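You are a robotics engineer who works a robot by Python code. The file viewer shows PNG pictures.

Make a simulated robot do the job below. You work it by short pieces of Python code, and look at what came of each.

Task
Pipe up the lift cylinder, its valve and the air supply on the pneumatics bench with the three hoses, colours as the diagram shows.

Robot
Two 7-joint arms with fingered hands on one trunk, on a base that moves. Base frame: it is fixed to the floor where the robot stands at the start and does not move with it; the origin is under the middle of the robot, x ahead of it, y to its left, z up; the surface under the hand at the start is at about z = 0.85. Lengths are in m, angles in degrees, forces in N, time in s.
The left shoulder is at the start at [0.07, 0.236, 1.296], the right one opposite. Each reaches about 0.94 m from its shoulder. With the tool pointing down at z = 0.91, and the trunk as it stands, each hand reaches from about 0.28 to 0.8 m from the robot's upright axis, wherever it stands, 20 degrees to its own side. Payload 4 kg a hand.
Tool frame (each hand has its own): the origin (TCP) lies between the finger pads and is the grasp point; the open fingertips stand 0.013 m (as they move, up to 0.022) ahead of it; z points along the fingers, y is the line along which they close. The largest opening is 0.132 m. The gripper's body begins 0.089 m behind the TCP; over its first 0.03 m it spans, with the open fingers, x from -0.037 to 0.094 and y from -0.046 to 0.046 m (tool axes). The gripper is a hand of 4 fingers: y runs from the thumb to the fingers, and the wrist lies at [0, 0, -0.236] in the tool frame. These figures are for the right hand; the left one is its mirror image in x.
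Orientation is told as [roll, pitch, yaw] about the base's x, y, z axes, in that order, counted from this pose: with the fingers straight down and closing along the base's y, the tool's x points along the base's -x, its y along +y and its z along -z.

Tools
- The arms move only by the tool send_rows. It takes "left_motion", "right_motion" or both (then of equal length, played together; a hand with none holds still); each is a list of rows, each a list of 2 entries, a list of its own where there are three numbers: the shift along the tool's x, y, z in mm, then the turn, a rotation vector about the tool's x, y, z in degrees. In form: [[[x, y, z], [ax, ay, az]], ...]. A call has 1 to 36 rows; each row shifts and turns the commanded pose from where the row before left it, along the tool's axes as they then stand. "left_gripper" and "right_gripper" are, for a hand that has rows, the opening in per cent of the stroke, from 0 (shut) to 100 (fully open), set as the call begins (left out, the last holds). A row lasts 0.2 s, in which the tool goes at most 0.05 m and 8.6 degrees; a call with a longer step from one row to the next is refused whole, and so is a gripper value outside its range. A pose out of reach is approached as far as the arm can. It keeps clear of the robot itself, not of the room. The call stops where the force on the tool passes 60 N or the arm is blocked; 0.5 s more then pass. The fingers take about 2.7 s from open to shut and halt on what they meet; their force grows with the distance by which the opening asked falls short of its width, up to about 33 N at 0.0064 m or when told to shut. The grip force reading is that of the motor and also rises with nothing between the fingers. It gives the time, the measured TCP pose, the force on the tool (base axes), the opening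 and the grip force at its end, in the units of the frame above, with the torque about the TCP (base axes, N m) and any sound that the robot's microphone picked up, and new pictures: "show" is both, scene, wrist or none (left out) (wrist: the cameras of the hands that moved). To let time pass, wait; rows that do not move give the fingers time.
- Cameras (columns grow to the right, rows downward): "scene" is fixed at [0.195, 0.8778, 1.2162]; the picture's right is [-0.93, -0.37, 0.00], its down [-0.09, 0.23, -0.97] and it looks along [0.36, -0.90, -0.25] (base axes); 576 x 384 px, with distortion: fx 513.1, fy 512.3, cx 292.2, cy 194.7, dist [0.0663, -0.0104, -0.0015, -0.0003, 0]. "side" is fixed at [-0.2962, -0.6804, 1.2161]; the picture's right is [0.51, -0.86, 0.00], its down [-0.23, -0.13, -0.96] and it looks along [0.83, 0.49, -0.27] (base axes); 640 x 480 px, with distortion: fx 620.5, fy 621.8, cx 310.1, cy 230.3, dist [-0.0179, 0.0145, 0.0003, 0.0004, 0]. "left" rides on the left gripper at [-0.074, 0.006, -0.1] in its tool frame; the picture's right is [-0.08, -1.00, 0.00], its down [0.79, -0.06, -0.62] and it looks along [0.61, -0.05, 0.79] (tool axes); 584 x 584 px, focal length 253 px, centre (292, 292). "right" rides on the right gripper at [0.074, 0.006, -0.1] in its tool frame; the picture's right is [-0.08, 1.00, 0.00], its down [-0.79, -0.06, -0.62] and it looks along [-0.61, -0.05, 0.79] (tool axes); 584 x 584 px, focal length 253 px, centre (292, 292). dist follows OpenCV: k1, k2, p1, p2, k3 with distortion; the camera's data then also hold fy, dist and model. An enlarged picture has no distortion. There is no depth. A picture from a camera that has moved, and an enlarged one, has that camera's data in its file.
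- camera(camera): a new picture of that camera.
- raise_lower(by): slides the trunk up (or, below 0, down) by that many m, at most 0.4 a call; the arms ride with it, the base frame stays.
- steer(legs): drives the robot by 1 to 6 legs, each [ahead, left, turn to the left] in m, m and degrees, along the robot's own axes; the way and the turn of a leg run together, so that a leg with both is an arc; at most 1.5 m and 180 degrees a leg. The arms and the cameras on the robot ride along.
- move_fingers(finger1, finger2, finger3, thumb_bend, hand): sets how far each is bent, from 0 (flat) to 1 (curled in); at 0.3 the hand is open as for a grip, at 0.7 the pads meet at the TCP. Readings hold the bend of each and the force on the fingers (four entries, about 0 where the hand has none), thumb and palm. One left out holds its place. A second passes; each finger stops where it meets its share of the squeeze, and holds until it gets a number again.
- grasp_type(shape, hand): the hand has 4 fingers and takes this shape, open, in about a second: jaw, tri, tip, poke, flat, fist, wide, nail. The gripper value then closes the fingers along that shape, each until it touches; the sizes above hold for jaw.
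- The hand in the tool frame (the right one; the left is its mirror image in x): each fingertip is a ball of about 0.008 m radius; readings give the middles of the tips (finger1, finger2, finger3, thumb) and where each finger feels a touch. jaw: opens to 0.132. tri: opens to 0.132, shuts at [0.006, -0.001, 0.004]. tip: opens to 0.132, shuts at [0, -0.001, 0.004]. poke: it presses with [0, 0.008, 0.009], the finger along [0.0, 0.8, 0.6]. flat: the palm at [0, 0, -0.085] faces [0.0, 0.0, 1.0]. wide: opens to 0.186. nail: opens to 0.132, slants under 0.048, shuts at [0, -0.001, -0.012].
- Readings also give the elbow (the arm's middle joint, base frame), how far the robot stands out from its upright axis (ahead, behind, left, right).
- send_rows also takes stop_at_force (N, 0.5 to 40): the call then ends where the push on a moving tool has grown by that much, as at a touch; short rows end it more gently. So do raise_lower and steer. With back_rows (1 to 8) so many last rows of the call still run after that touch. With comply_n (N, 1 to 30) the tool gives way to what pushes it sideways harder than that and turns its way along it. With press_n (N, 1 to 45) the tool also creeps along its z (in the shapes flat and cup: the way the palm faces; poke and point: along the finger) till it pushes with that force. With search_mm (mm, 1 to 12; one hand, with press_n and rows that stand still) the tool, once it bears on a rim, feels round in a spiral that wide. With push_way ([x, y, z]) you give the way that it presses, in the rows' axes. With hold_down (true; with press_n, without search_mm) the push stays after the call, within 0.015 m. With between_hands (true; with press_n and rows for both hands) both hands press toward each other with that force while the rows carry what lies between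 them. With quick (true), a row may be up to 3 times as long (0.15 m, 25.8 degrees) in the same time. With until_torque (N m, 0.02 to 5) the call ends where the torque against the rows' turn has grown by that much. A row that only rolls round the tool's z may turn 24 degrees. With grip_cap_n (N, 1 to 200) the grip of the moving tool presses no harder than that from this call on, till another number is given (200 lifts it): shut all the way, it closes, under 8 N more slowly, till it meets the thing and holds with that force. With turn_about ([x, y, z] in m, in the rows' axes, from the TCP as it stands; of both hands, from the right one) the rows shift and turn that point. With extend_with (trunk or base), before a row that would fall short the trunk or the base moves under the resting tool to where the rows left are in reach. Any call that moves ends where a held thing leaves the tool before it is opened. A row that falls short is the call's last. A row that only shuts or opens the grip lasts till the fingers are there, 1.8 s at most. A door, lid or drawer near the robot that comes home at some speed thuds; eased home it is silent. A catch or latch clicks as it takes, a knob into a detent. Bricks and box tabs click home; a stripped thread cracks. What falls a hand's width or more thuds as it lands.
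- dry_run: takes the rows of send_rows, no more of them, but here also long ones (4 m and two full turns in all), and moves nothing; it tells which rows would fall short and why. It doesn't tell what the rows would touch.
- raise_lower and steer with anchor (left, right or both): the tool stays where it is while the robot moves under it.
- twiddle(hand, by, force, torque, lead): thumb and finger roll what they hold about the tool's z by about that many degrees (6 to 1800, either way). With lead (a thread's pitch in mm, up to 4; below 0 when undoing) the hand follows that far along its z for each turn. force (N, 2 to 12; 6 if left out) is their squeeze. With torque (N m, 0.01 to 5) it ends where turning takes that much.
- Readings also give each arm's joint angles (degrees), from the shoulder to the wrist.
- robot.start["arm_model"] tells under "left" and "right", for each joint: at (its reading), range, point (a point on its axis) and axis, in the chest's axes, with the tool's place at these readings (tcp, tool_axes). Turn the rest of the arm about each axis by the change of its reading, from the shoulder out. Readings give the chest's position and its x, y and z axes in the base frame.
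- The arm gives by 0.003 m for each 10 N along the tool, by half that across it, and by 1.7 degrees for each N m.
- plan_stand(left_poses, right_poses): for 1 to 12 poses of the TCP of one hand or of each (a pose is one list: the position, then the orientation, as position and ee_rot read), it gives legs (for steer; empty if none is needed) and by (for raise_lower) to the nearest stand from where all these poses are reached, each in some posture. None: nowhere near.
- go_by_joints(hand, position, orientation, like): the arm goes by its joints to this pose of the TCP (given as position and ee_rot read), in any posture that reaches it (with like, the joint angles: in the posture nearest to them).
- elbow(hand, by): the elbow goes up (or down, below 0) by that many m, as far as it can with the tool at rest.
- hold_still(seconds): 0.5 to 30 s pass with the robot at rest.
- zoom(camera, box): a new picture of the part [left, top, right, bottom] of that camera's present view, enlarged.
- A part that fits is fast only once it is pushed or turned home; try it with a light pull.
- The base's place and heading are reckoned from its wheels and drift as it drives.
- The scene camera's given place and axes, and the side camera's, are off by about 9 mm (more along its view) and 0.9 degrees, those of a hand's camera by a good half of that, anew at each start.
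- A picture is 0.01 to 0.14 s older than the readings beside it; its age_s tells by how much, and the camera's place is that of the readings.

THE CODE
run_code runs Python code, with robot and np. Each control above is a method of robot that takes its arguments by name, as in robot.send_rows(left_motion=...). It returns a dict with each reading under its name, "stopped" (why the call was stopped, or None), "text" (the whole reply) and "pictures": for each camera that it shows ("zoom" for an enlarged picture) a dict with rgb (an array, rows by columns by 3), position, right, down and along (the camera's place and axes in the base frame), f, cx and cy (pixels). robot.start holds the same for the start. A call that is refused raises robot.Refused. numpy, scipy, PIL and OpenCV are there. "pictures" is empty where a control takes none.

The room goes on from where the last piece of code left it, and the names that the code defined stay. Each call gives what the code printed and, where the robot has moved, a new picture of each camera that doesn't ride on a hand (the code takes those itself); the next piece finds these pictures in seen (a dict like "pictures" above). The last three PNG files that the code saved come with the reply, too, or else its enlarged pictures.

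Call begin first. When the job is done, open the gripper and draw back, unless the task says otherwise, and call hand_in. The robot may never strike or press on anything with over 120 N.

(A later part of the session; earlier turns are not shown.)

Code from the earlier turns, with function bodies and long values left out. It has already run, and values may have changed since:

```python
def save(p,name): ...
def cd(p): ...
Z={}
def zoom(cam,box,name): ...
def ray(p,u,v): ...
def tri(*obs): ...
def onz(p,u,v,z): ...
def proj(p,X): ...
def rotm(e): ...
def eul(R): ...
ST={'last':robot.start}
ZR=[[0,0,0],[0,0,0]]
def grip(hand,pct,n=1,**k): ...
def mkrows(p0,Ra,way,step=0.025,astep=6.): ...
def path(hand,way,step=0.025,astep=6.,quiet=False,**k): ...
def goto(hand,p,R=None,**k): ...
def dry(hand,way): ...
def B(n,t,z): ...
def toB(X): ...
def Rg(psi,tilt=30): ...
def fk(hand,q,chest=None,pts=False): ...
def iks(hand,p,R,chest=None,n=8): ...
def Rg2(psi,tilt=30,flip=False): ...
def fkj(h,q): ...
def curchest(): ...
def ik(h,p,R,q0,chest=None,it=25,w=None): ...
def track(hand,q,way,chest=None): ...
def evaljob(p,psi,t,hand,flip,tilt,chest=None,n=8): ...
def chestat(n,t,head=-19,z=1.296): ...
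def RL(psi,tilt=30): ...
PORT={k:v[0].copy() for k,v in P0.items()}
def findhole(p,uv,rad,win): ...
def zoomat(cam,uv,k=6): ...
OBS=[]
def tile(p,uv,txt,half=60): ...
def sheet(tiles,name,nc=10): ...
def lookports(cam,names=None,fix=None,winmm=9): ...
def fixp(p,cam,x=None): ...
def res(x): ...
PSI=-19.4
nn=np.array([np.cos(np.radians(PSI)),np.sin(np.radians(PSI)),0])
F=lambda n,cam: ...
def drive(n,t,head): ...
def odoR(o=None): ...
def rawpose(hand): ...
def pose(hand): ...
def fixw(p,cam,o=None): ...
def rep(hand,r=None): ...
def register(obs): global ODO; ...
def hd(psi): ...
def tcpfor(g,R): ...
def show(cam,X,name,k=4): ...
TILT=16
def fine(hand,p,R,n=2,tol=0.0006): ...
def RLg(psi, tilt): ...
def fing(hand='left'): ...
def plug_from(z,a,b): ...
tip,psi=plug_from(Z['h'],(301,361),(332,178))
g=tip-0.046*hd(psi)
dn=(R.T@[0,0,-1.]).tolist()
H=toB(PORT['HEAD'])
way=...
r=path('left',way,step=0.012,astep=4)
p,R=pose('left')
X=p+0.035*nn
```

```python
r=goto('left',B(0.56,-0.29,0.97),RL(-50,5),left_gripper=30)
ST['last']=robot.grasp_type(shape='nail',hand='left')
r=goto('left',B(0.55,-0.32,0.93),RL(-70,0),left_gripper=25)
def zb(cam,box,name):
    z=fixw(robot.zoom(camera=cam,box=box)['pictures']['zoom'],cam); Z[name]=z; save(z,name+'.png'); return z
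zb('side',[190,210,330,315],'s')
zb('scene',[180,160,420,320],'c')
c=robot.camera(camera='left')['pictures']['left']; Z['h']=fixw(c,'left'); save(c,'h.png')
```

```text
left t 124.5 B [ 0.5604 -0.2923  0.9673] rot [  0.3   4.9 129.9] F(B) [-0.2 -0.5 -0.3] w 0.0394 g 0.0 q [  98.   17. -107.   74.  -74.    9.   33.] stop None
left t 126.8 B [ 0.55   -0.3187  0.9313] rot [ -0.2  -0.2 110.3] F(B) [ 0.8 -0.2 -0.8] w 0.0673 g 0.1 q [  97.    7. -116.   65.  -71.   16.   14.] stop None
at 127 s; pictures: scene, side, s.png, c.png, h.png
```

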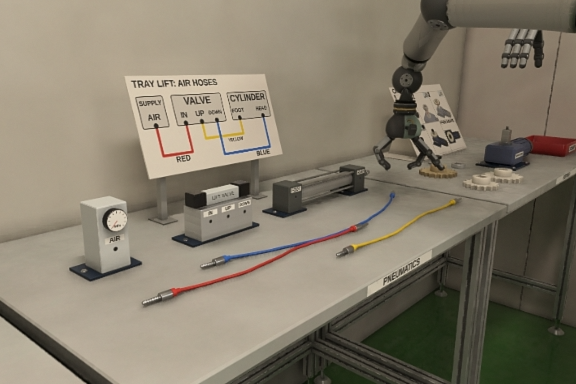

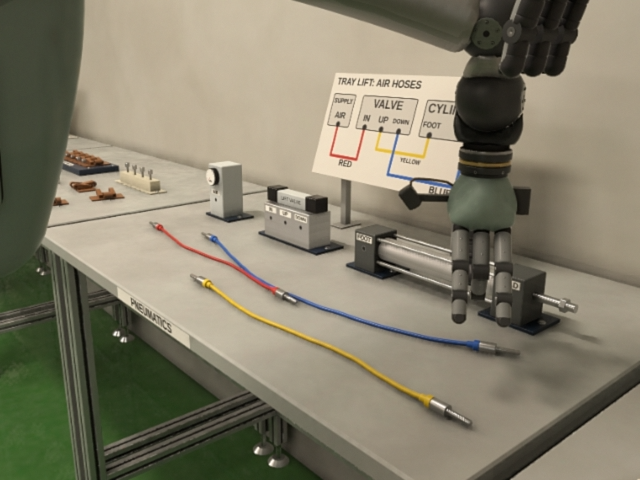

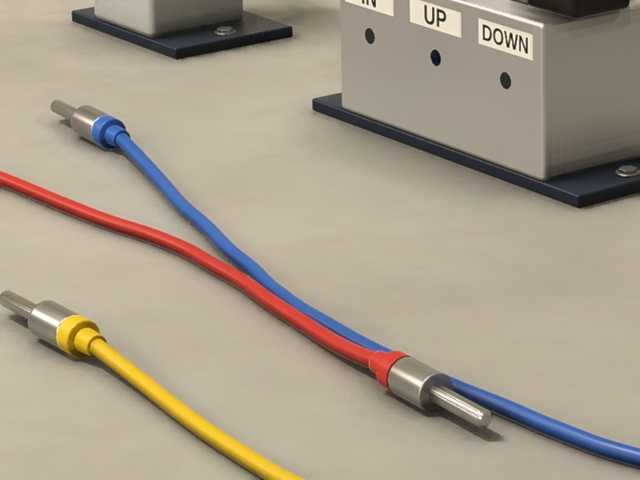

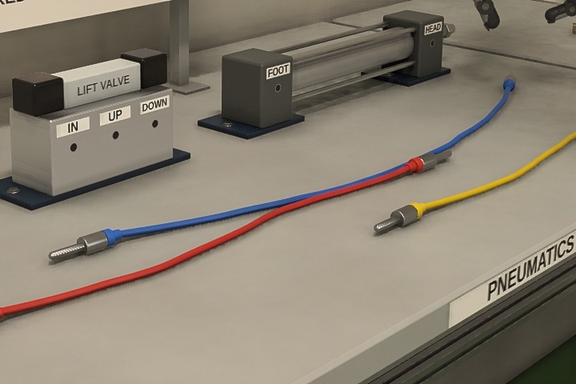

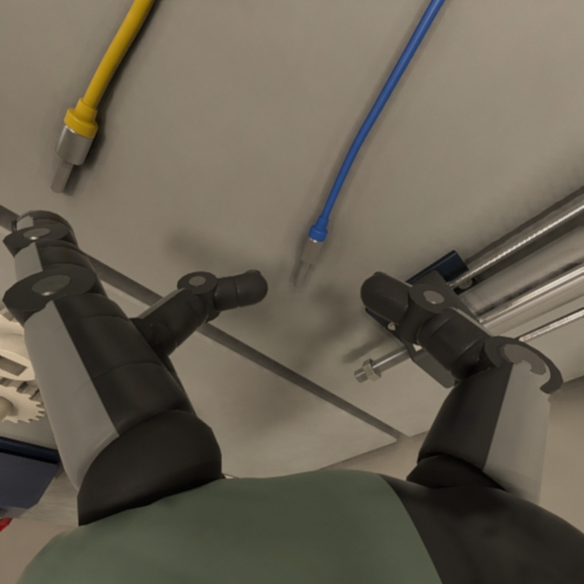

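```python
tip,psi=plug_from(Z['h'],(299,282),(321,226)); print(toB(tip),psi)
GPN=np.array([0,-0.0015,-0.012])
def tcpn(g,R): return np.array(g)-R@GPN
g=tip-0.046*hd(psi); R=RL(psi,0)
r=goto('left',tcpn(g,R)+[0,0,0.035],R,left_gripper=19); grip('left',19,2); fing(); print(ST['last']['left_fingertips'])
z=show('left',tip-0.03*hd(psi),'h',2.5)
print(proj(z,tip),proj(z,tip-0.066*hd(psi)))
```

```text
[ 0.5908 -0.3617  0.857 ] -82.30356256790702
left t 129.2 B [ 0.5695 -0.3218  0.8811] rot [-0.2  0.1 97.7] F(B) [-0.3  0.4  0.1] w 0.024 g 0.0 q [  93.    3. -121.   55.  -65.   19.   -1.] stop None
  tips [0.0001, 0.0195, -0.0114] [0.0, -0.0222, -0.0124] ff [0.1, 0.0, 0.1, 0.1, 0.1, 0.0] touch None bend [0.01, 0.68, 0.01, 0.52]
[[-0.023, 0.1019, -0.0124], [0.0001, 0.0195, -0.0114], [0.0227, 0.1004, -0.0117], [0.0, -0.0222, -0.0124]]
[281.6497 381.0736] [309.1298 151.1465]
at 130 s; pictures: scene, side, h.png
```

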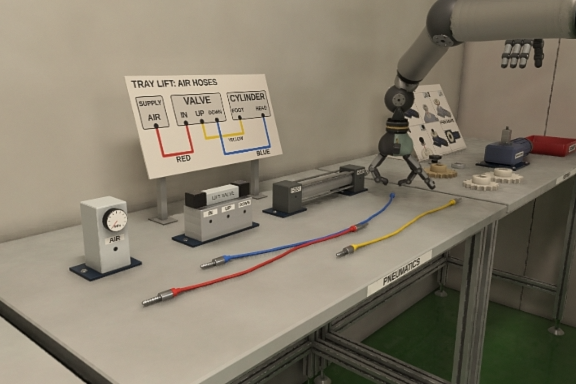

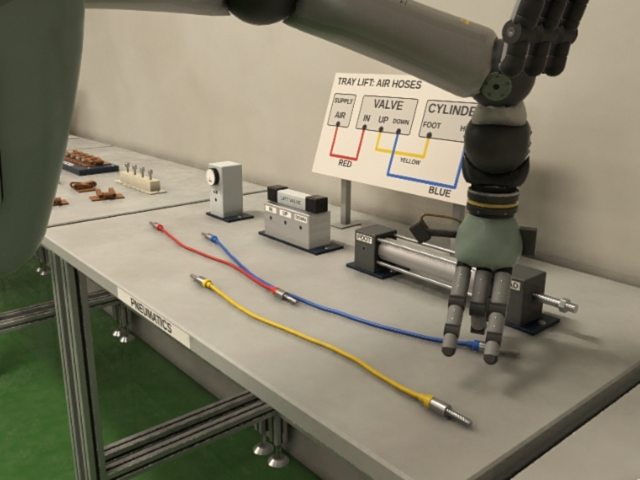

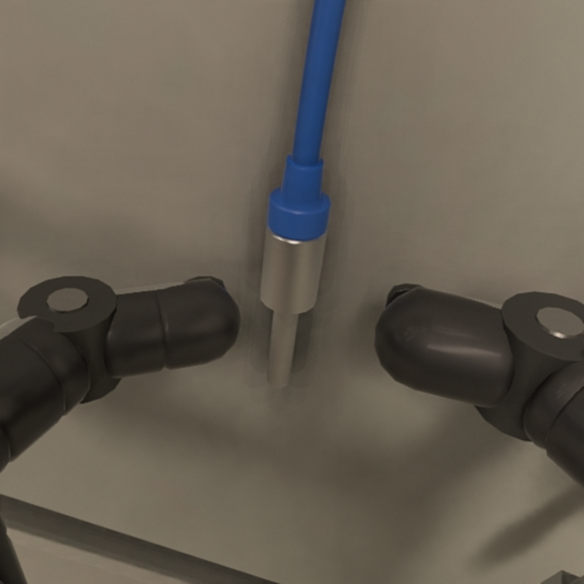

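```python
tip,psi=plug_from(Z['h'],(279.5,377),(305,166)); print(toB(tip),psi)
g=tip-0.045*hd(psi); R=RL(psi,0)
fine('left',tcpn(g,R)+[0,0,0.011],R); rep('left')
r=goto('left',tcpn(g,R)+[0,0,-0.004],R,step=0.002,stop_at_force=3); fing()
r=robot.send_rows(left_motion=[ZR]*5,press_n=3); ST['last']=r; rep('left'); fing()
r=robot.send_rows(left_motion=[ZR]*8,press_n=3,left_gripper=0,grip_cap_n=6); ST['last']=r; rep('left'); fing()
r=grip('left',0,3); rep('left'); fing()
p,R=pose('left')
r=goto('left',p+[0,0,0.012],R,step=0.004); fing(); print(r['left_fingertips'])
r=grip('left',0,4,grip_cap_n=14); rep('left'); fing()
z=show('left',g+[0,0,0.012],'h',3); z=show('side',g+[0,0,0.012],'s',6); z=show('scene',g+[0,0,0.012],'c',8)
```

```text
[ 0.591  -0.3637  0.857 ] -82.50364262856147
left t 131.2 B [ 0.569  -0.3257  0.8558] rot [ 0.  -0.1 97.4] F(B) [0.3 0.3 0.1] w 0.0241 g 0.0 q [  90.    0. -123.   50.  -63.   20.   -3.] stop None
STOPPED stopped in row 7 (left hand): the force on the tool changed by as much as was asked; the commanded pose now lies on the row's line, as far along as the tool got
left t 133.1 B [ 0.568  -0.3239  0.8455] rot [ 0.  -0.1 97.6] F(B) [-0.1 -0.   0.3] w 0.0247 g 0.1 q [  88.    0. -123.   50.  -63.   19.   -3.] stop stopped in row 7 (left hand): the force on the tool changed by as much as was asked; the commanded pose now lies on the row's line, as far along as the tool got
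  tips [0.0001, 0.0195, -0.0114] [0.0, -0.0222, -0.0124] ff [0.0, 0.1, 0.0, 0.0, 0.3, 0.0] touch None bend [0.01, 0.68, 0.01, 0.51]
left t 134.3 B [ 0.5677 -0.324   0.845 ] rot [ 0.  -0.1 97.6] F(B) [0.5 0.3 3.9] w 0.0251 g 0.1 q [  88.    0. -123.   49.  -63.   19.   -3.] stop None
  tips [0.0001, 0.0195, -0.0114] [0.0001, -0.0218, -0.0128] ff [0.0, 2.0, 0.2, 0.1, 1.3, 0.0] touch [None, [0.0002, 0.0174, -0.0025], None, [0.0001, -0.0223, -0.0034]] bend [0.01, 0.68, 0.01, 0.51]
left t 136.1 B [ 0.5666 -0.3259  0.8469] rot [ 1.1  0.1 97.5] F(B) [-3.4 -1.9  5.9] w 0.0095 g 6.4 q [  88.    0. -123.   49.  -63.   21.   -3.] stop None
  tips [0.0003, 0.0108, -0.0109] [0.0001, -0.0159, -0.0136] ff [3.0, 4.6, 3.1, 0.0, 4.4, 0.0] touch [[-0.0229, 0.0947, -0.0004], [0.0001, 0.0051, -0.0108], [0.0234, 0.0948, 0.0005], [0.0003, -0.008, -0.0108]] bend [0.08, 0.73, 0.08, 0.56]
left t 136.8 B [ 0.5667 -0.326   0.847 ] rot [ 1.1 -0.2 97.5] F(B) [-3.2 -0.4  5.4] w 0.0092 g 6.0 q [  88.   -0. -123.   48.  -63.   21.   -3.] stop None
  tips [0.0003, 0.0108, -0.0109] [0.0001, -0.0159, -0.0136] ff [2.9, 4.8, 2.9, 0.1, 4.5, 0.0] touch [[-0.0232, 0.0948, -0.0001], [-0.001, 0.0054, -0.0104], [0.0228, 0.095, -0.0001], [-0.0006, -0.0079, -0.0109]] bend [0.1, 0.73, 0.09, 0.56]
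left t 137.9 B [ 0.5679 -0.3234  0.8563] rot [ 0.4  0.4 97.5] F(B) [0.2 0.6 1.3] w 0.0084 g 6.0 q [  90.    2. -122.   52.  -63.   19.   -2.] stop None
  tips [0.0003, 0.0108, -0.0109] [0.0005, -0.0157, -0.0122] ff [0.6, 5.1, 0.9, 0.0, 5.0, 0.0] touch [[-0.0231, 0.0821, 0.0088], [0.0001, 0.0044, -0.0114], [0.0232, 0.0812, 0.0089], [-0.001, -0.008, -0.0107]] bend [0.23, 0.73, 0.23, 0.56]
[[-0.023, 0.0823, 0.0017], [0.0003, 0.0108, -0.0109], [0.0228, 0.0825, 0.002], [0.0005, -0.0157, -0.0122]]
left t 138.8 B [ 0.5677 -0.3237  0.8566] rot [ 0.5  0.4 97.5] F(B) [-0.3 -1.2  1.6] w 0.008 g 14.4 q [  90.    1. -122.   52.  -63.   19.   -2.] stop None
  tips [0.0001, 0.01, -0.0119] [-0.0001, -0.0153, -0.0127] ff [1.1, 12.1, 0.9, 0.1, 11.8, 0.0] touch [[-0.0223, 0.0797, 0.0088], [0.0007, 0.0052, -0.0108], [0.0234, 0.0811, 0.0098], [-0.0005, -0.0079, -0.0099]] bend [0.25, 0.74, 0.24, 0.89]
at 139 s; pictures: scene, side, h.png, s.png, c.png
```

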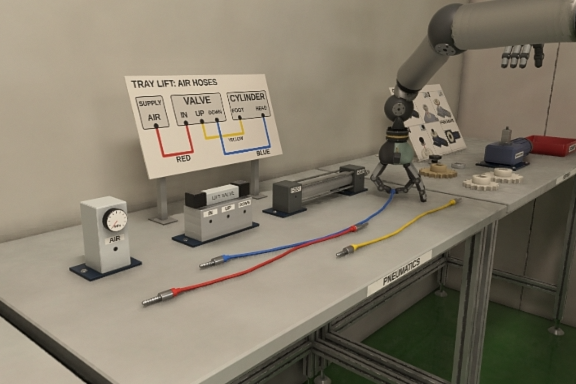

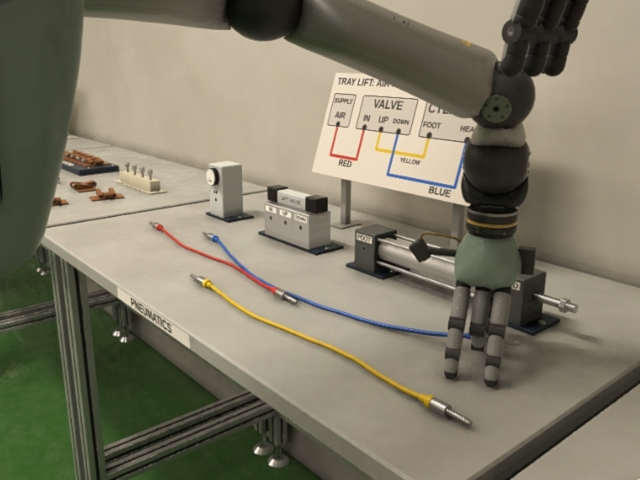

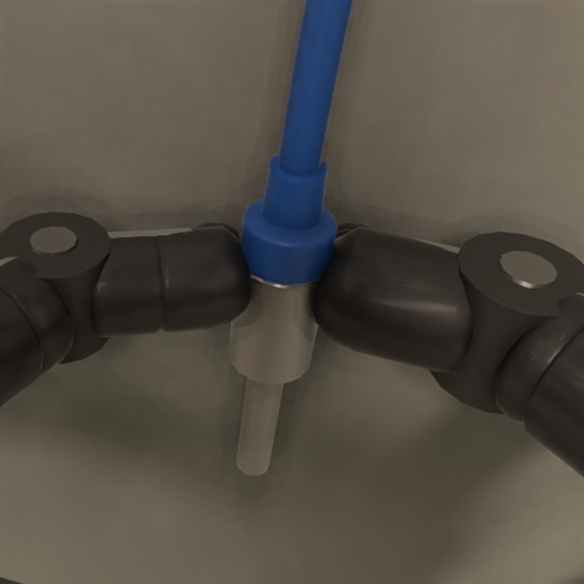

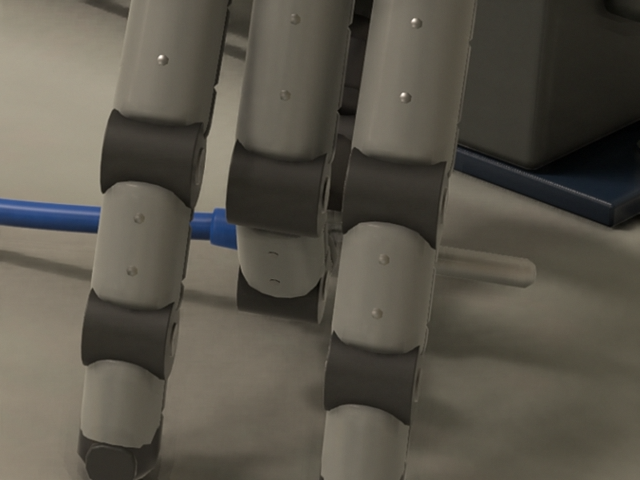

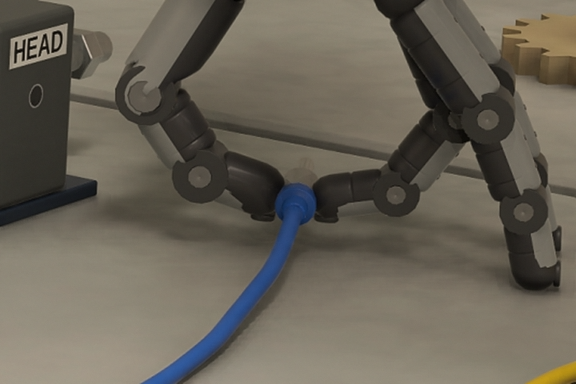

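```python
pb=fixw(Z['b'],'side')
o=OBS[39]; 
for nme,uv in [('nut',(563,248)),('rodtip',(592,256)),('rodroot',(492,224)),('headTopRight',(458,182)),('headBackRight',(519,167))]:
    o_,d=ray(pb,*uv)
    print(nme,[toB(o_+d*((n-o_@nn)/(d@nn))) for n in ([0.688,0.692] if nme[0]!='h' else [0.66,0.72])])
way=[(B(0.565,-0.315,0.868),RL(-65,0)),(B(0.568,-0.305,0.87),RL(-45,0)),(B(0.575,H[1],0.872),RL(PSI,0))]
print(dry('left',way+[(B(0.6,H[1],0.883),RL(PSI,0)),(B(0.645,H[1],0.883),RL(PSI,0))]))
for w in way:
    r=path('left',[w],step=0.01,astep=4); fing()
    if r['stopped']: break
p,R=pose('left'); X=p+R@GPN+0.02*nn
z=show('left',X,'h',2.5); z=show('side',X,'s',6); z=show('scene',X,'c',7)
```

```text
nut [array([ 0.688 , -0.3646,  0.8933]), array([ 0.692 , -0.3626,  0.8916])]
rodtip [array([ 0.688 , -0.3808,  0.8939]), array([ 0.692 , -0.3789,  0.8922])]
rodroot [array([ 0.688 , -0.3224,  0.8942]), array([ 0.692 , -0.3201,  0.8925])]
headTopRight [array([ 0.66  , -0.3155,  0.9239]), array([ 0.72  , -0.2805,  0.8997])]
headBackRight [array([ 0.66  , -0.3496,  0.942 ]), array([ 0.72  , -0.3175,  0.9193])]
left hand would fall short: row 6 (row 6: joint 3 at its end (1 is at the shoulder); short by 0.012 m and 0.0 degrees; another posture of the arm reaches the last pose; with extend_with the robot looks for a place from which the rows are in reach)
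left fingertips at the last pose, as now bent (base frame): [[0.464, -0.559, 0.882], [0.508, -0.501, 0.897], [0.507, -0.574, 0.882], [0.517, -0.477, 0.898]]
left t 140.1 B [ 0.5662 -0.317   0.8679] rot [ -0.4  -0.2 115.1] F(B) [ 0.2 -0.9 -0.3] w 0.008 g 14.3 q [  89.    4. -117.   54.  -68.   14.   13.] stop None
  tips [0.0001, 0.01, -0.0119] [-0.0001, -0.0153, -0.0127] ff [0.0, 11.9, 0.0, 0.0, 12.0, 0.1] touch [None, [-0.0002, 0.0057, -0.0117], None, [-0.0003, -0.0078, -0.0113]] bend [0.26, 0.74, 0.26, 0.89]
left t 141.5 B [ 0.5671 -0.3051  0.8699] rot [ -0.1  -0.2 134.9] F(B) [0.5 0.7 0.4] w 0.0069 g 14.3 q [  88.    6. -112.   54.  -71.   11.   30.] stop None
  tips [0.0003, 0.0097, -0.011] [0.0001, -0.0148, -0.0123] ff [0.0, 11.5, 0.0, 0.0, 11.3, 0.0] touch [None, [0.0002, 0.0046, -0.0113], None, [0.001, -0.0074, -0.0102]] bend [0.26, 0.74, 0.27, 0.89]
left t 143.3 B [ 0.5745 -0.2941  0.8716] rot [  0.1   0.1 161. ] F(B) [-0.2  0.7 -0.2] w 0.0069 g 13.8 q [  87.    7. -109.   52.  -72.    9.   53.] stop None
  tips [0.0003, 0.0097, -0.011] [0.0001, -0.0148, -0.0123] ff [0.0, 11.5, 0.0, 0.0, 11.2, 0.1] touch [None, [0.0, 0.005, -0.0106], None, [0.0005, -0.0079, -0.0117]] bend [0.26, 0.73, 0.27, 0.89]
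at 143 s; pictures: scene, side, h.png, s.png, c.png
```

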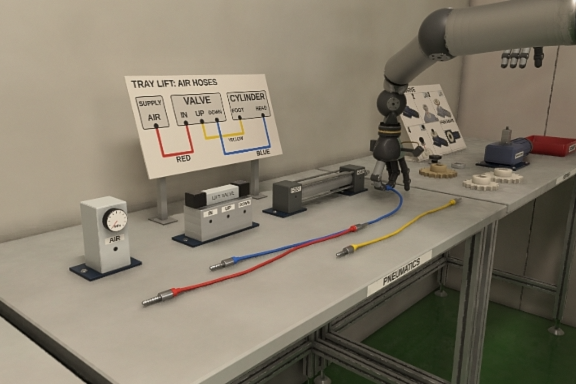

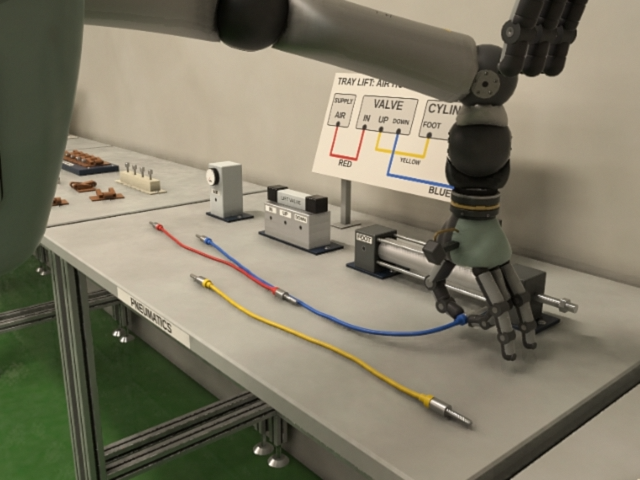

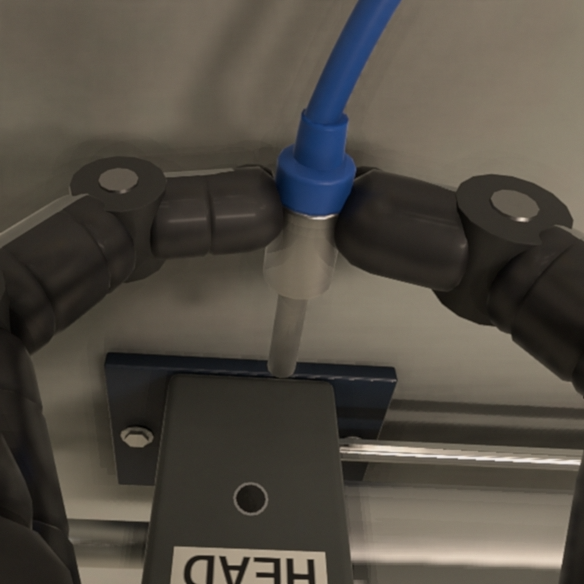

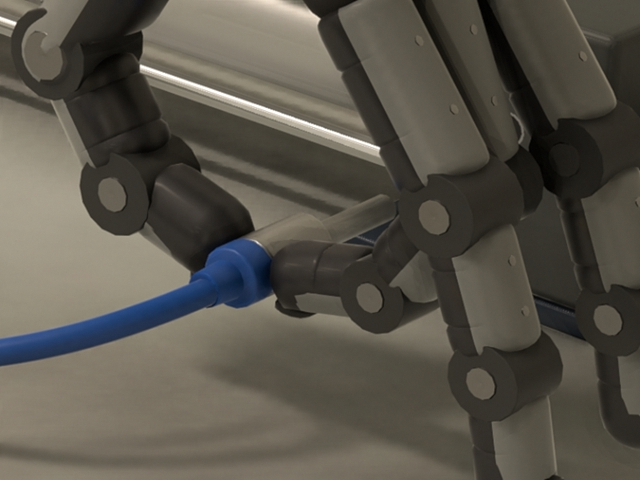

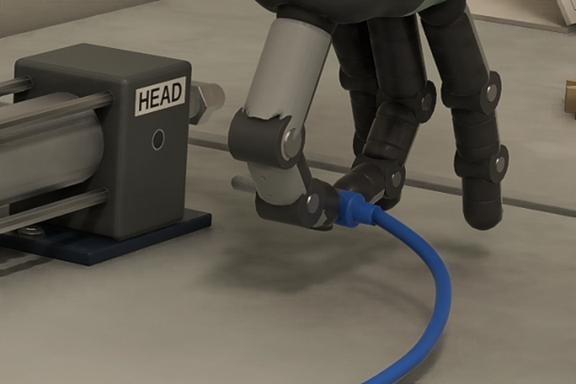

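```python
print(toB(tri((Z['h'],282,364),(Z['c'],239,183))[0]),tri((Z['h'],282,364),(Z['c'],239,183))[1])
X,e=tri((Z['h'],324,126),(Z['c'],375,215),(Z['s'],203,288)); print(toB(X),e)
r=robot.steer(legs=[[0.065,0,0]],anchor='left'); ST['last']=r; print(r['robot x, y, heading'],r['stopped']); rep('left'); fing()
w=(B(0.595,H[1],0.883),RL(PSI,0))
r=path('left',[w],step=0.008); fing()
print(dry('left',[(B(0.65,H[1],0.883),RL(PSI,0))]))
def three(X,kh=2.5,ks=7,kc=7):
    z=show('left',X,'h',kh); z=show('side',X,'s',ks); z=show('scene',X,'c',kc)
p,R=pose('left'); three(p+R@GPN+0.025*nn)
for k in 'hsc': print(k,proj(Z[k],PORT['HEAD']))
```

```text
[ 0.6183 -0.2921  0.8832] [0.0003, 0.0003]
[ 0.5561 -0.2907  0.8821] [0.0008, 0.0008, 0.0009]
[-0.123, -0.3013, -25.4] None
left t 145.3 B [ 0.5709 -0.2941  0.8745] rot [  0.1   0.1 160.9] F(B) [ 0.1  0.4 -0.7] w 0.0069 g 14.3 q [  88.   17. -108.   76.  -72.    3.   66.] stop None
  tips [0.0003, 0.0097, -0.011] [0.0001, -0.0148, -0.0123] ff [0.0, 11.6, 0.0, 0.0, 11.3, 0.0] touch [None, [-0.0001, 0.0053, -0.0108], None, [0.0003, -0.0085, -0.0109]] bend [0.26, 0.74, 0.27, 0.89]
left t 146.6 B [ 0.5961 -0.2956  0.8812] rot [  0.1   0.  160.8] F(B) [ 0.7 -0.6 -0.7] w 0.0068 g 13.9 q [  90.   14. -110.   70.  -71.    7.   63.] stop None
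  tips [0.0003, 0.0097, -0.011] [0.0002, -0.0143, -0.0132] ff [0.1, 11.7, 0.0, 0.0, 11.1, 0.0] touch [None, [0.0, 0.0051, -0.0113], None, [0.0005, -0.0087, -0.0112]] bend [0.26, 0.74, 0.27, 0.89]
every row is in reach
left fingertips at the last pose, as now bent (base frame): [[0.47, -0.559, 0.882], [0.514, -0.503, 0.896], [0.514, -0.574, 0.882], [0.523, -0.479, 0.898]]
h [266.5756 404.566 ]
s [441.4264 187.0506]
c [210.5031 173.4159]
at 147 s; pictures: scene, side, h.png, s.png, c.png
```

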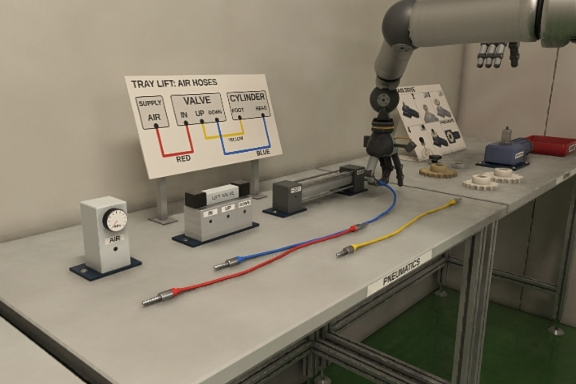

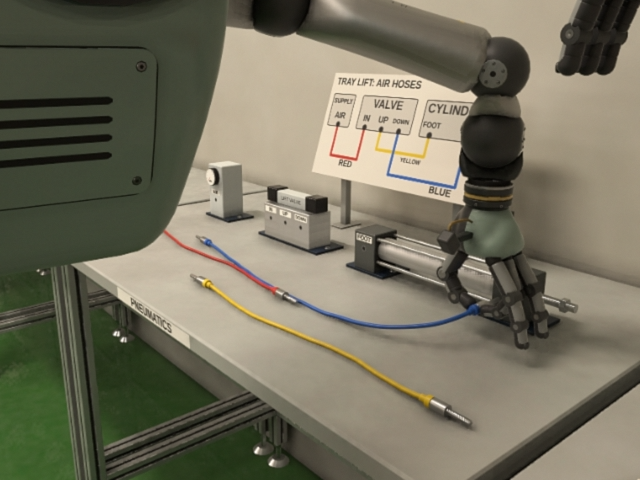

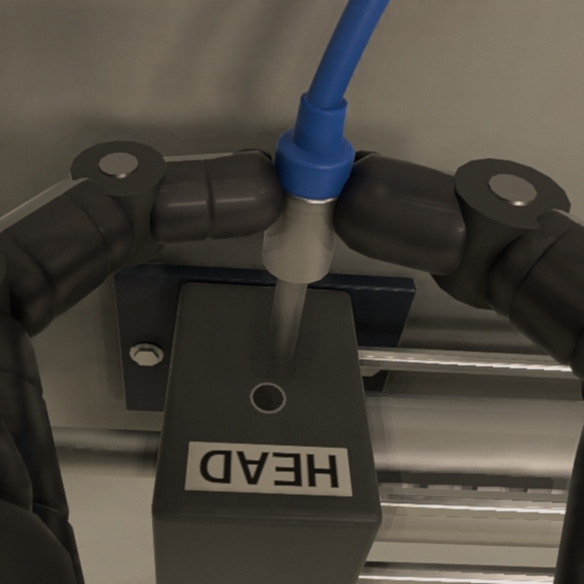

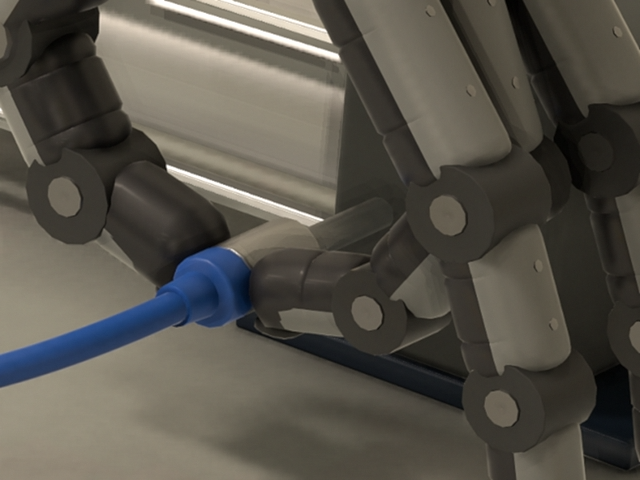

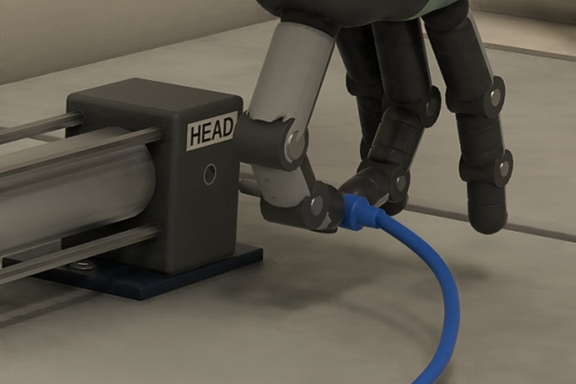

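```python
Xf,e=tri((Z['s'],381,211),(Z['c'],243,185)); print(toB(Xf),e, toB(PORT['HEAD']))
Xh,e=tri((Z['h'],281,355),(Z['c'],243,185),(Z['s'],381,211)); print(toB(Xh),e)
Xb,e=tri((Z['s'],172,305),(Z['c'],380,217)); print('boot',toB(Xb),e)
p,R=pose('left'); print('tip in tool',R.T@(Xf-p), toB(p))
d=toB(PORT['HEAD']-Xf)-[0.0085,0,0]; print(d)
def nudge(hand,d,**k):
    p,R=pose(hand); d=B(*d)
    k.setdefault('step',0.004)
    return goto(hand,p+d,R,**k)
r=nudge('left',d); fing()
three(PORT['HEAD']-0.01*nn,4,9,9)
for k in 'hsc': print(k,proj(Z[k],PORT['HEAD']),proj(Z[k],PORT['HEAD']-0.0085*nn))
```

```text
[ 0.6428 -0.2938  0.8928] [0.0003, 0.0003] [ 0.6599 -0.296   0.8943]
[ 0.6427 -0.294   0.8927] [0.0003, 0.0002, 0.0004]
boot [ 0.5783 -0.2924  0.8905] [0.0003, 0.0003]
tip in tool [ 0.0466 -0.0017 -0.0116] [ 0.5961 -0.2956  0.8812]
[ 0.0086 -0.0022  0.0015]
left t 148.0 B [ 0.6049 -0.2988  0.883 ] rot [  0.1   0.  160.8] F(B) [-0.8  0.7 -0.7] w 0.0068 g 14.1 q [  90.   13. -110.   66.  -71.    8.   61.] stop None
  tips [0.0003, 0.0097, -0.011] [0.0002, -0.0143, -0.0132] ff [0.0, 11.3, 0.1, 0.0, 11.2, 0.0] touch [None, [0.0007, 0.0049, -0.0115], None, [0.0008, -0.0088, -0.0105]] bend [0.26, 0.74, 0.27, 0.89]
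h [287.4457 337.4843] [292.9207 301.1256]
s [353.9818 221.8482] [322.5217 235.1154]
c [264.1679 186.3676] [286.7122 190.4731]
at 148 s; pictures: scene, side, h.png, s.png, c.png
```

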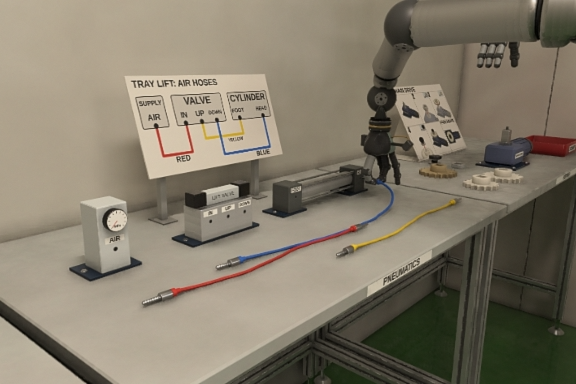

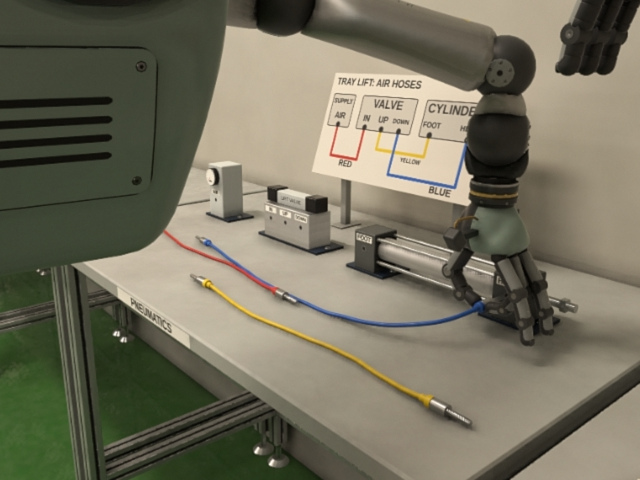

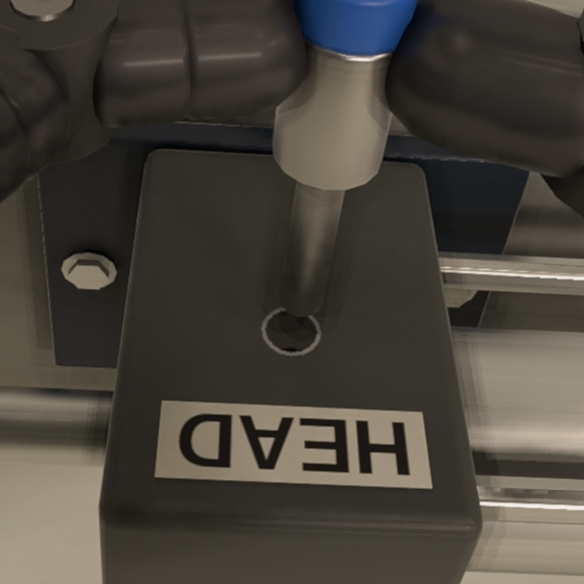

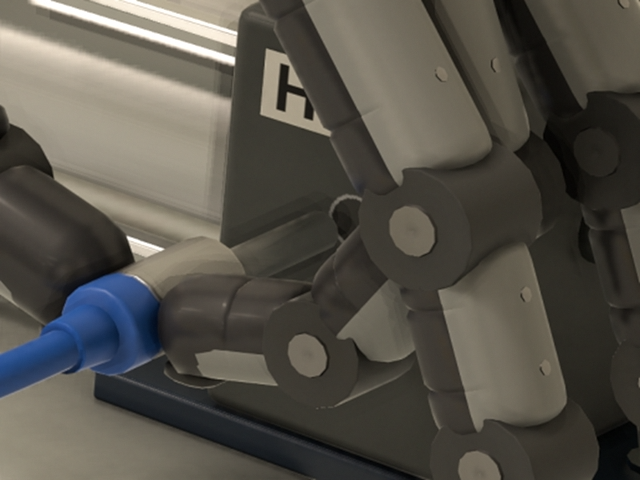

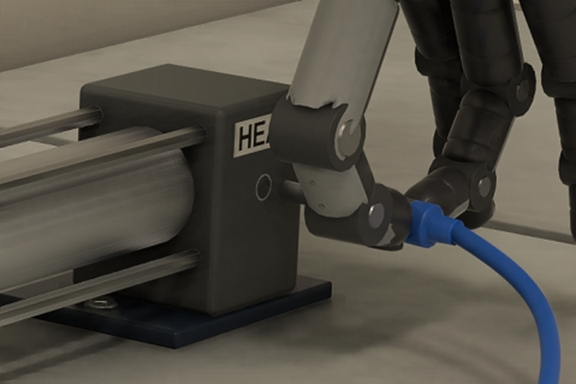

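```python
r=nudge('left',[0,-0.0008,0])
def snd(r):
    for l in r['text'].split('\n'):
        if any(w in l.lower() for w in('sound','click','hear','microphone')): print('  >>',l)
for i in range(3):
    r=nudge('left',[0.008,0,0],step=0.002,stop_at_force=5); fing(); snd(r)
    if r['stopped']: break
three(PORT['HEAD']-0.015*nn,3,8,8)
```

```text
left t 148.8 B [ 0.607  -0.2972  0.8838] rot [  0.1   0.1 160.8] F(B) [-0.1  0.4 -1. ] w 0.0066 g 13.8 q [  90.   13. -110.   66.  -71.    8.   61.] stop None
left t 149.9 B [ 0.6135 -0.2989  0.8834] rot [  0.1   0.1 160.8] F(B) [-0.4  0.6 -0.2] w 0.0066 g 13.4 q [  90.   12. -111.   64.  -71.    9.   60.] stop None
  tips [0.0003, 0.0097, -0.011] [0.0002, -0.0143, -0.0132] ff [0.1, 11.4, 0.1, 0.0, 11.0, 0.0] touch [None, [0.0, 0.0049, -0.0108], None, [0.0001, -0.0087, -0.0109]] bend [0.26, 0.74, 0.27, 0.89]
left t 151.2 B [ 0.6213 -0.297   0.8813] rot [  0.1   0.1 160.8] F(B) [-0.2 -0.6 -0.2] w 0.0065 g 13.6 q [  90.   10. -111.   61.  -71.   10.   58.] stop None
  tips [0.0003, 0.0097, -0.011] [0.0002, -0.0143, -0.0132] ff [0.0, 11.2, 0.0, 0.0, 11.2, 0.1] touch [None, [0.0, 0.0056, -0.0107], None, [-0.0004, -0.0091, -0.0112]] bend [0.26, 0.74, 0.27, 0.89]
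STOPPED stopped in row 4 (left hand): the force on the tool changed by as much as was asked; the commanded pose now lies on the row's line, as far along as the tool got
left t 152.4 B [ 0.6244 -0.2988  0.8833] rot [  0.1   0.1 160.8] F(B) [-2.6  1.2  0. ] w 0.0066 g 14.1 q [  90.   10. -111.   60.  -71.   10.   58.] stop stopped in row 4 (left hand): the force on the tool changed by as much as was asked; the commanded pose now lies on the row's line, as far along as the tool got
  tips [0.0003, 0.0097, -0.011] [0.0002, -0.0143, -0.0132] ff [0.1, 11.8, 0.1, 0.0, 12.4, 0.0] touch [None, [0.0001, 0.0051, -0.0111], None, [0.0, -0.0095, -0.0104]] bend [0.26, 0.74, 0.27, 0.89]
at 152 s; pictures: scene, side, h.png, s.png, c.png
```

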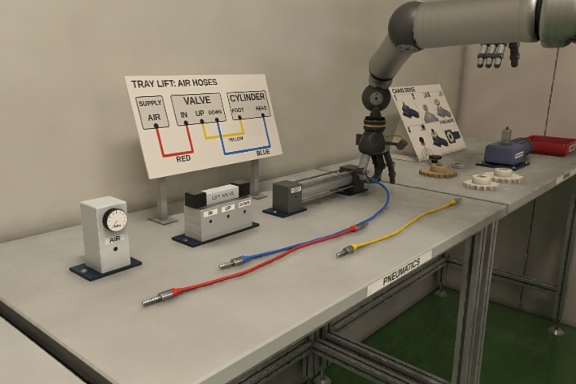

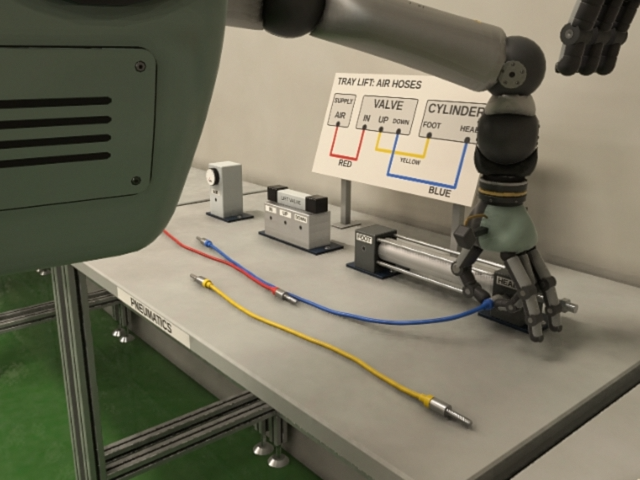

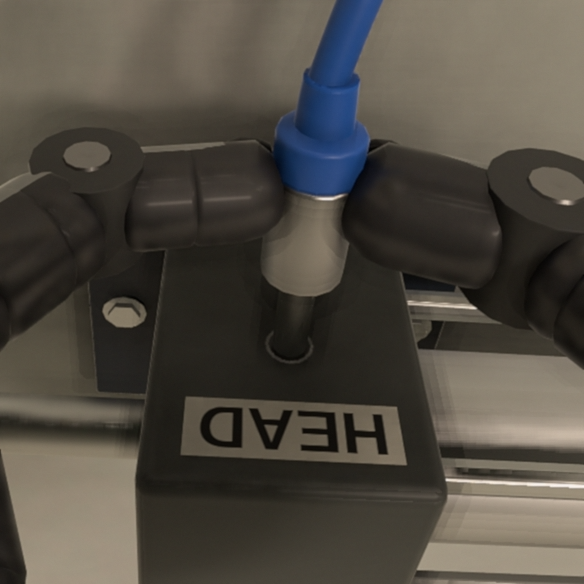

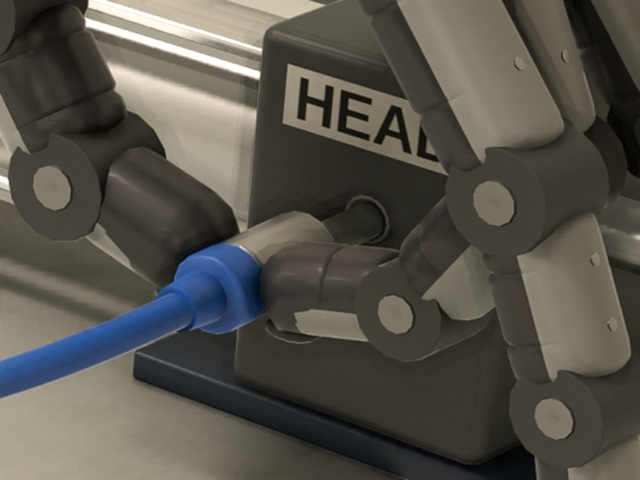

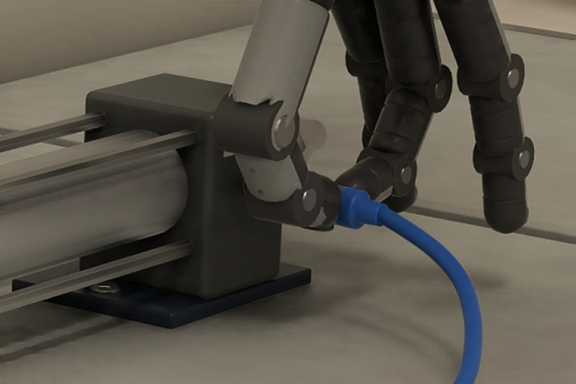

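```python
r=grip('left',0,3,grip_cap_n=24); rep('left'); fing()
def rel(hand,d,n,**k):
    p,R=pose(hand); v=R.T@B(*d)*1000/n
    r=robot.send_rows(**{hand+'_motion':[[v.tolist(),[0,0,0]]]*n},**k); ST['last']=r; rep(hand); snd(r); return r
for i in range(6):
    r=rel('left',[0.003,0,0],3,stop_at_force=12); fing()
    if r['stopped'] or -toB(np.array(r['left_contact_force']))[0]>16: break
print(r['text'])
three(PORT['HEAD']-0.015*nn,3,8,8)
```

```text
left t 153.2 B [ 0.6244 -0.2987  0.8832] rot [  0.1   0.1 160.8] F(B) [-2.   2.   0.3] w 0.0062 g 23.7 q [  90.   10. -111.   60.  -71.   10.   58.] stop None
  tips [0.0003, 0.0097, -0.011] [0.0006, -0.0135, -0.0134] ff [0.0, 20.7, 0.0, 0.0, 21.2, 0.1] touch [None, [0.0001, 0.0052, -0.0106], None, [-0.0001, -0.0082, -0.0109]] bend [0.26, 0.74, 0.27, 0.9]
left t 154.1 B [ 0.6254 -0.2988  0.8821] rot [  0.1   0.  160.8] F(B) [-7.8  1.4  0.6] w 0.0062 g 24.1 q [  90.    9. -112.   58.  -71.   11.   57.] stop None
  tips [0.0003, 0.0097, -0.011] [0.0006, -0.0135, -0.0134] ff [0.1, 20.6, 0.1, 0.1, 21.5, 0.0] touch [None, [0.0003, 0.0054, -0.0111], None, [0.0001, -0.0083, -0.011]] bend [0.27, 0.74, 0.27, 0.9]
left t 155.0 B [ 0.6295 -0.2997  0.8834] rot [  0.1   0.1 160.9] F(B) [-5.8  2.   0.8] w 0.0062 g 24.1 q [  90.    9. -112.   57.  -71.   11.   56.] stop None
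  tips [0.0003, 0.0097, -0.011] [0.0006, -0.0135, -0.0134] ff [0.0, 20.8, 0.0, 0.0, 21.5, 0.1] touch [None, [-0.0002, 0.0048, -0.0104], None, [-0.0001, -0.0075, -0.0106]] bend [0.27, 0.74, 0.27, 0.9]
left t 155.8 B [ 0.6311 -0.3     0.8826] rot [  0.1   0.  160.9] F(B) [-8.4  2.5  0.2] w 0.0062 g 23.9 q [  89.    8. -112.   56.  -71.   12.   56.] stop None
  tips [0.0003, 0.0097, -0.011] [0.0006, -0.0135, -0.0134] ff [0.0, 20.6, 0.1, 0.0, 22.1, 0.1] touch [None, [-0.0002, 0.0052, -0.0118], None, [0.0002, -0.008, -0.0108]] bend [0.27, 0.74, 0.27, 0.9]
left t 156.7 B [ 0.6321 -0.2984  0.8836] rot [  0.    0.  160.8] F(B) [-8.5  2.8  0.8] w 0.0062 g 23.9 q [  89.    8. -112.   56.  -71.   12.   56.] stop None
  tips [0.0003, 0.0097, -0.011] [0.0006, -0.0135, -0.0134] ff [0.0, 20.6, 0.0, 0.0, 23.1, 0.1] touch [None, [-0.0003, 0.0044, -0.0112], None, [-0.0008, -0.0081, -0.0114]] bend [0.27, 0.74, 0.27, 0.9]
left t 157.5 B [ 0.6322 -0.2972  0.8838] rot [  0.1  -0.1 160.8] F(B) [-15.5   1.6   1.5] w 0.0062 g 24.1 q [  89.    8. -112.   55.  -71.   12.   55.] stop None
  tips [0.0003, 0.0097, -0.011] [0.0006, -0.0135, -0.0134] ff [0.1, 21.2, 0.0, 0.0, 22.3, 0.0] touch [None, [-0.0004, 0.005, -0.0106], None, [0.0002, -0.0081, -0.0104]] bend [0.27, 0.74, 0.27, 0.9]
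left t 158.6 B [ 0.6383 -0.2985  0.8829] rot [  0.    0.  160.8] F(B) [-15.    1.3   2.6] w 0.0063 g 24.3 q [  89.    7. -113.   53.  -71.   13.   54.] stop None
  tips [0.0003, 0.0097, -0.011] [0.0006, -0.0135, -0.0134] ff [0.0, 21.5, 0.1, 0.1, 22.8, 0.1] touch [None, [0.0005, 0.0052, -0.0112], None, [-0.0007, -0.0078, -0.0121]] bend [0.27, 0.74, 0.27, 0.9]
clock: 158.6
left_position: [0.5046, -0.4909, 0.8842]
left_ee_rot: [0.0, 0.0, 160.7]
left_contact_force: [-13.7, 6.2, 2.6]
left_moment: [-0.07, -0.13, 0.03]
left_width: 0.0063
left_gripper_force: 24.3
left_shape: nail
left_bend: [0.27, 0.74, 0.27, 0.9]
left_finger forces: [0.0, 21.5, 0.1, 0.1, 22.8, 0.1]
left_fingertips: [[-0.024, 0.0768, 0.0029], [0.0003, 0.0097, -0.011], [0.0233, 0.0773, 0.0027], [0.0006, -0.0135, -0.0134]]
left_touch: [-, [0.0005, 0.0052, -0.0112], -, [-0.0007, -0.0078, -0.0121]]
left_joint angles: [89.2, 7.1, -112.8, 52.9, -70.9, 12.9, 54.3]
left_elbow: [0.3615, -0.2552, 1.2827]
right_position: [0.1945, -0.6692, 1.2103]
right_ee_rot: [0.0, 0.1, -25.3]
right_contact_force: [0.1, 0.7, -0.2]
right_moment: [0.02, -0.03, -0.02]
right_width: 0.132
right_gripper_force: 0.0
right_shape: jaw
right_bend: [0.3, 0.3, 0.3, 0.3]
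right_finger forces: [0.1, 0.0, 0.0, 0.1, 0.1, 0.1]
right_fingertips: [[0.023, 0.0743, 0.005], [-0.0008, 0.0745, 0.0048], [-0.023, 0.0739, 0.0052], [0.0, -0.075, 0.0043]]
right_joint angles: [-28.1, 146.2, 51.5, 117.3, -69.2, 43.8, 74.2]
right_elbow: [-0.0914, -0.7669, 1.5559]
left joints allow a turn about the tool's z of: [250.0, -130.0]
trunk travel left (down, up): [-0.777, 0.163]
robot x, y, heading: [-0.1231, -0.3012, -25.4]
stands out: [0.703, 0.288, 0.332, 0.49]
chest position: [-0.122, -0.3039, 1.2975]
chest axes: [[0.904, -0.4274, -0.0018], [0.4274, 0.904, 0.0008], [0.0013, -0.0015, 1.0]]
at 159 s; pictures: scene, side, h.png, s.png, c.png
```

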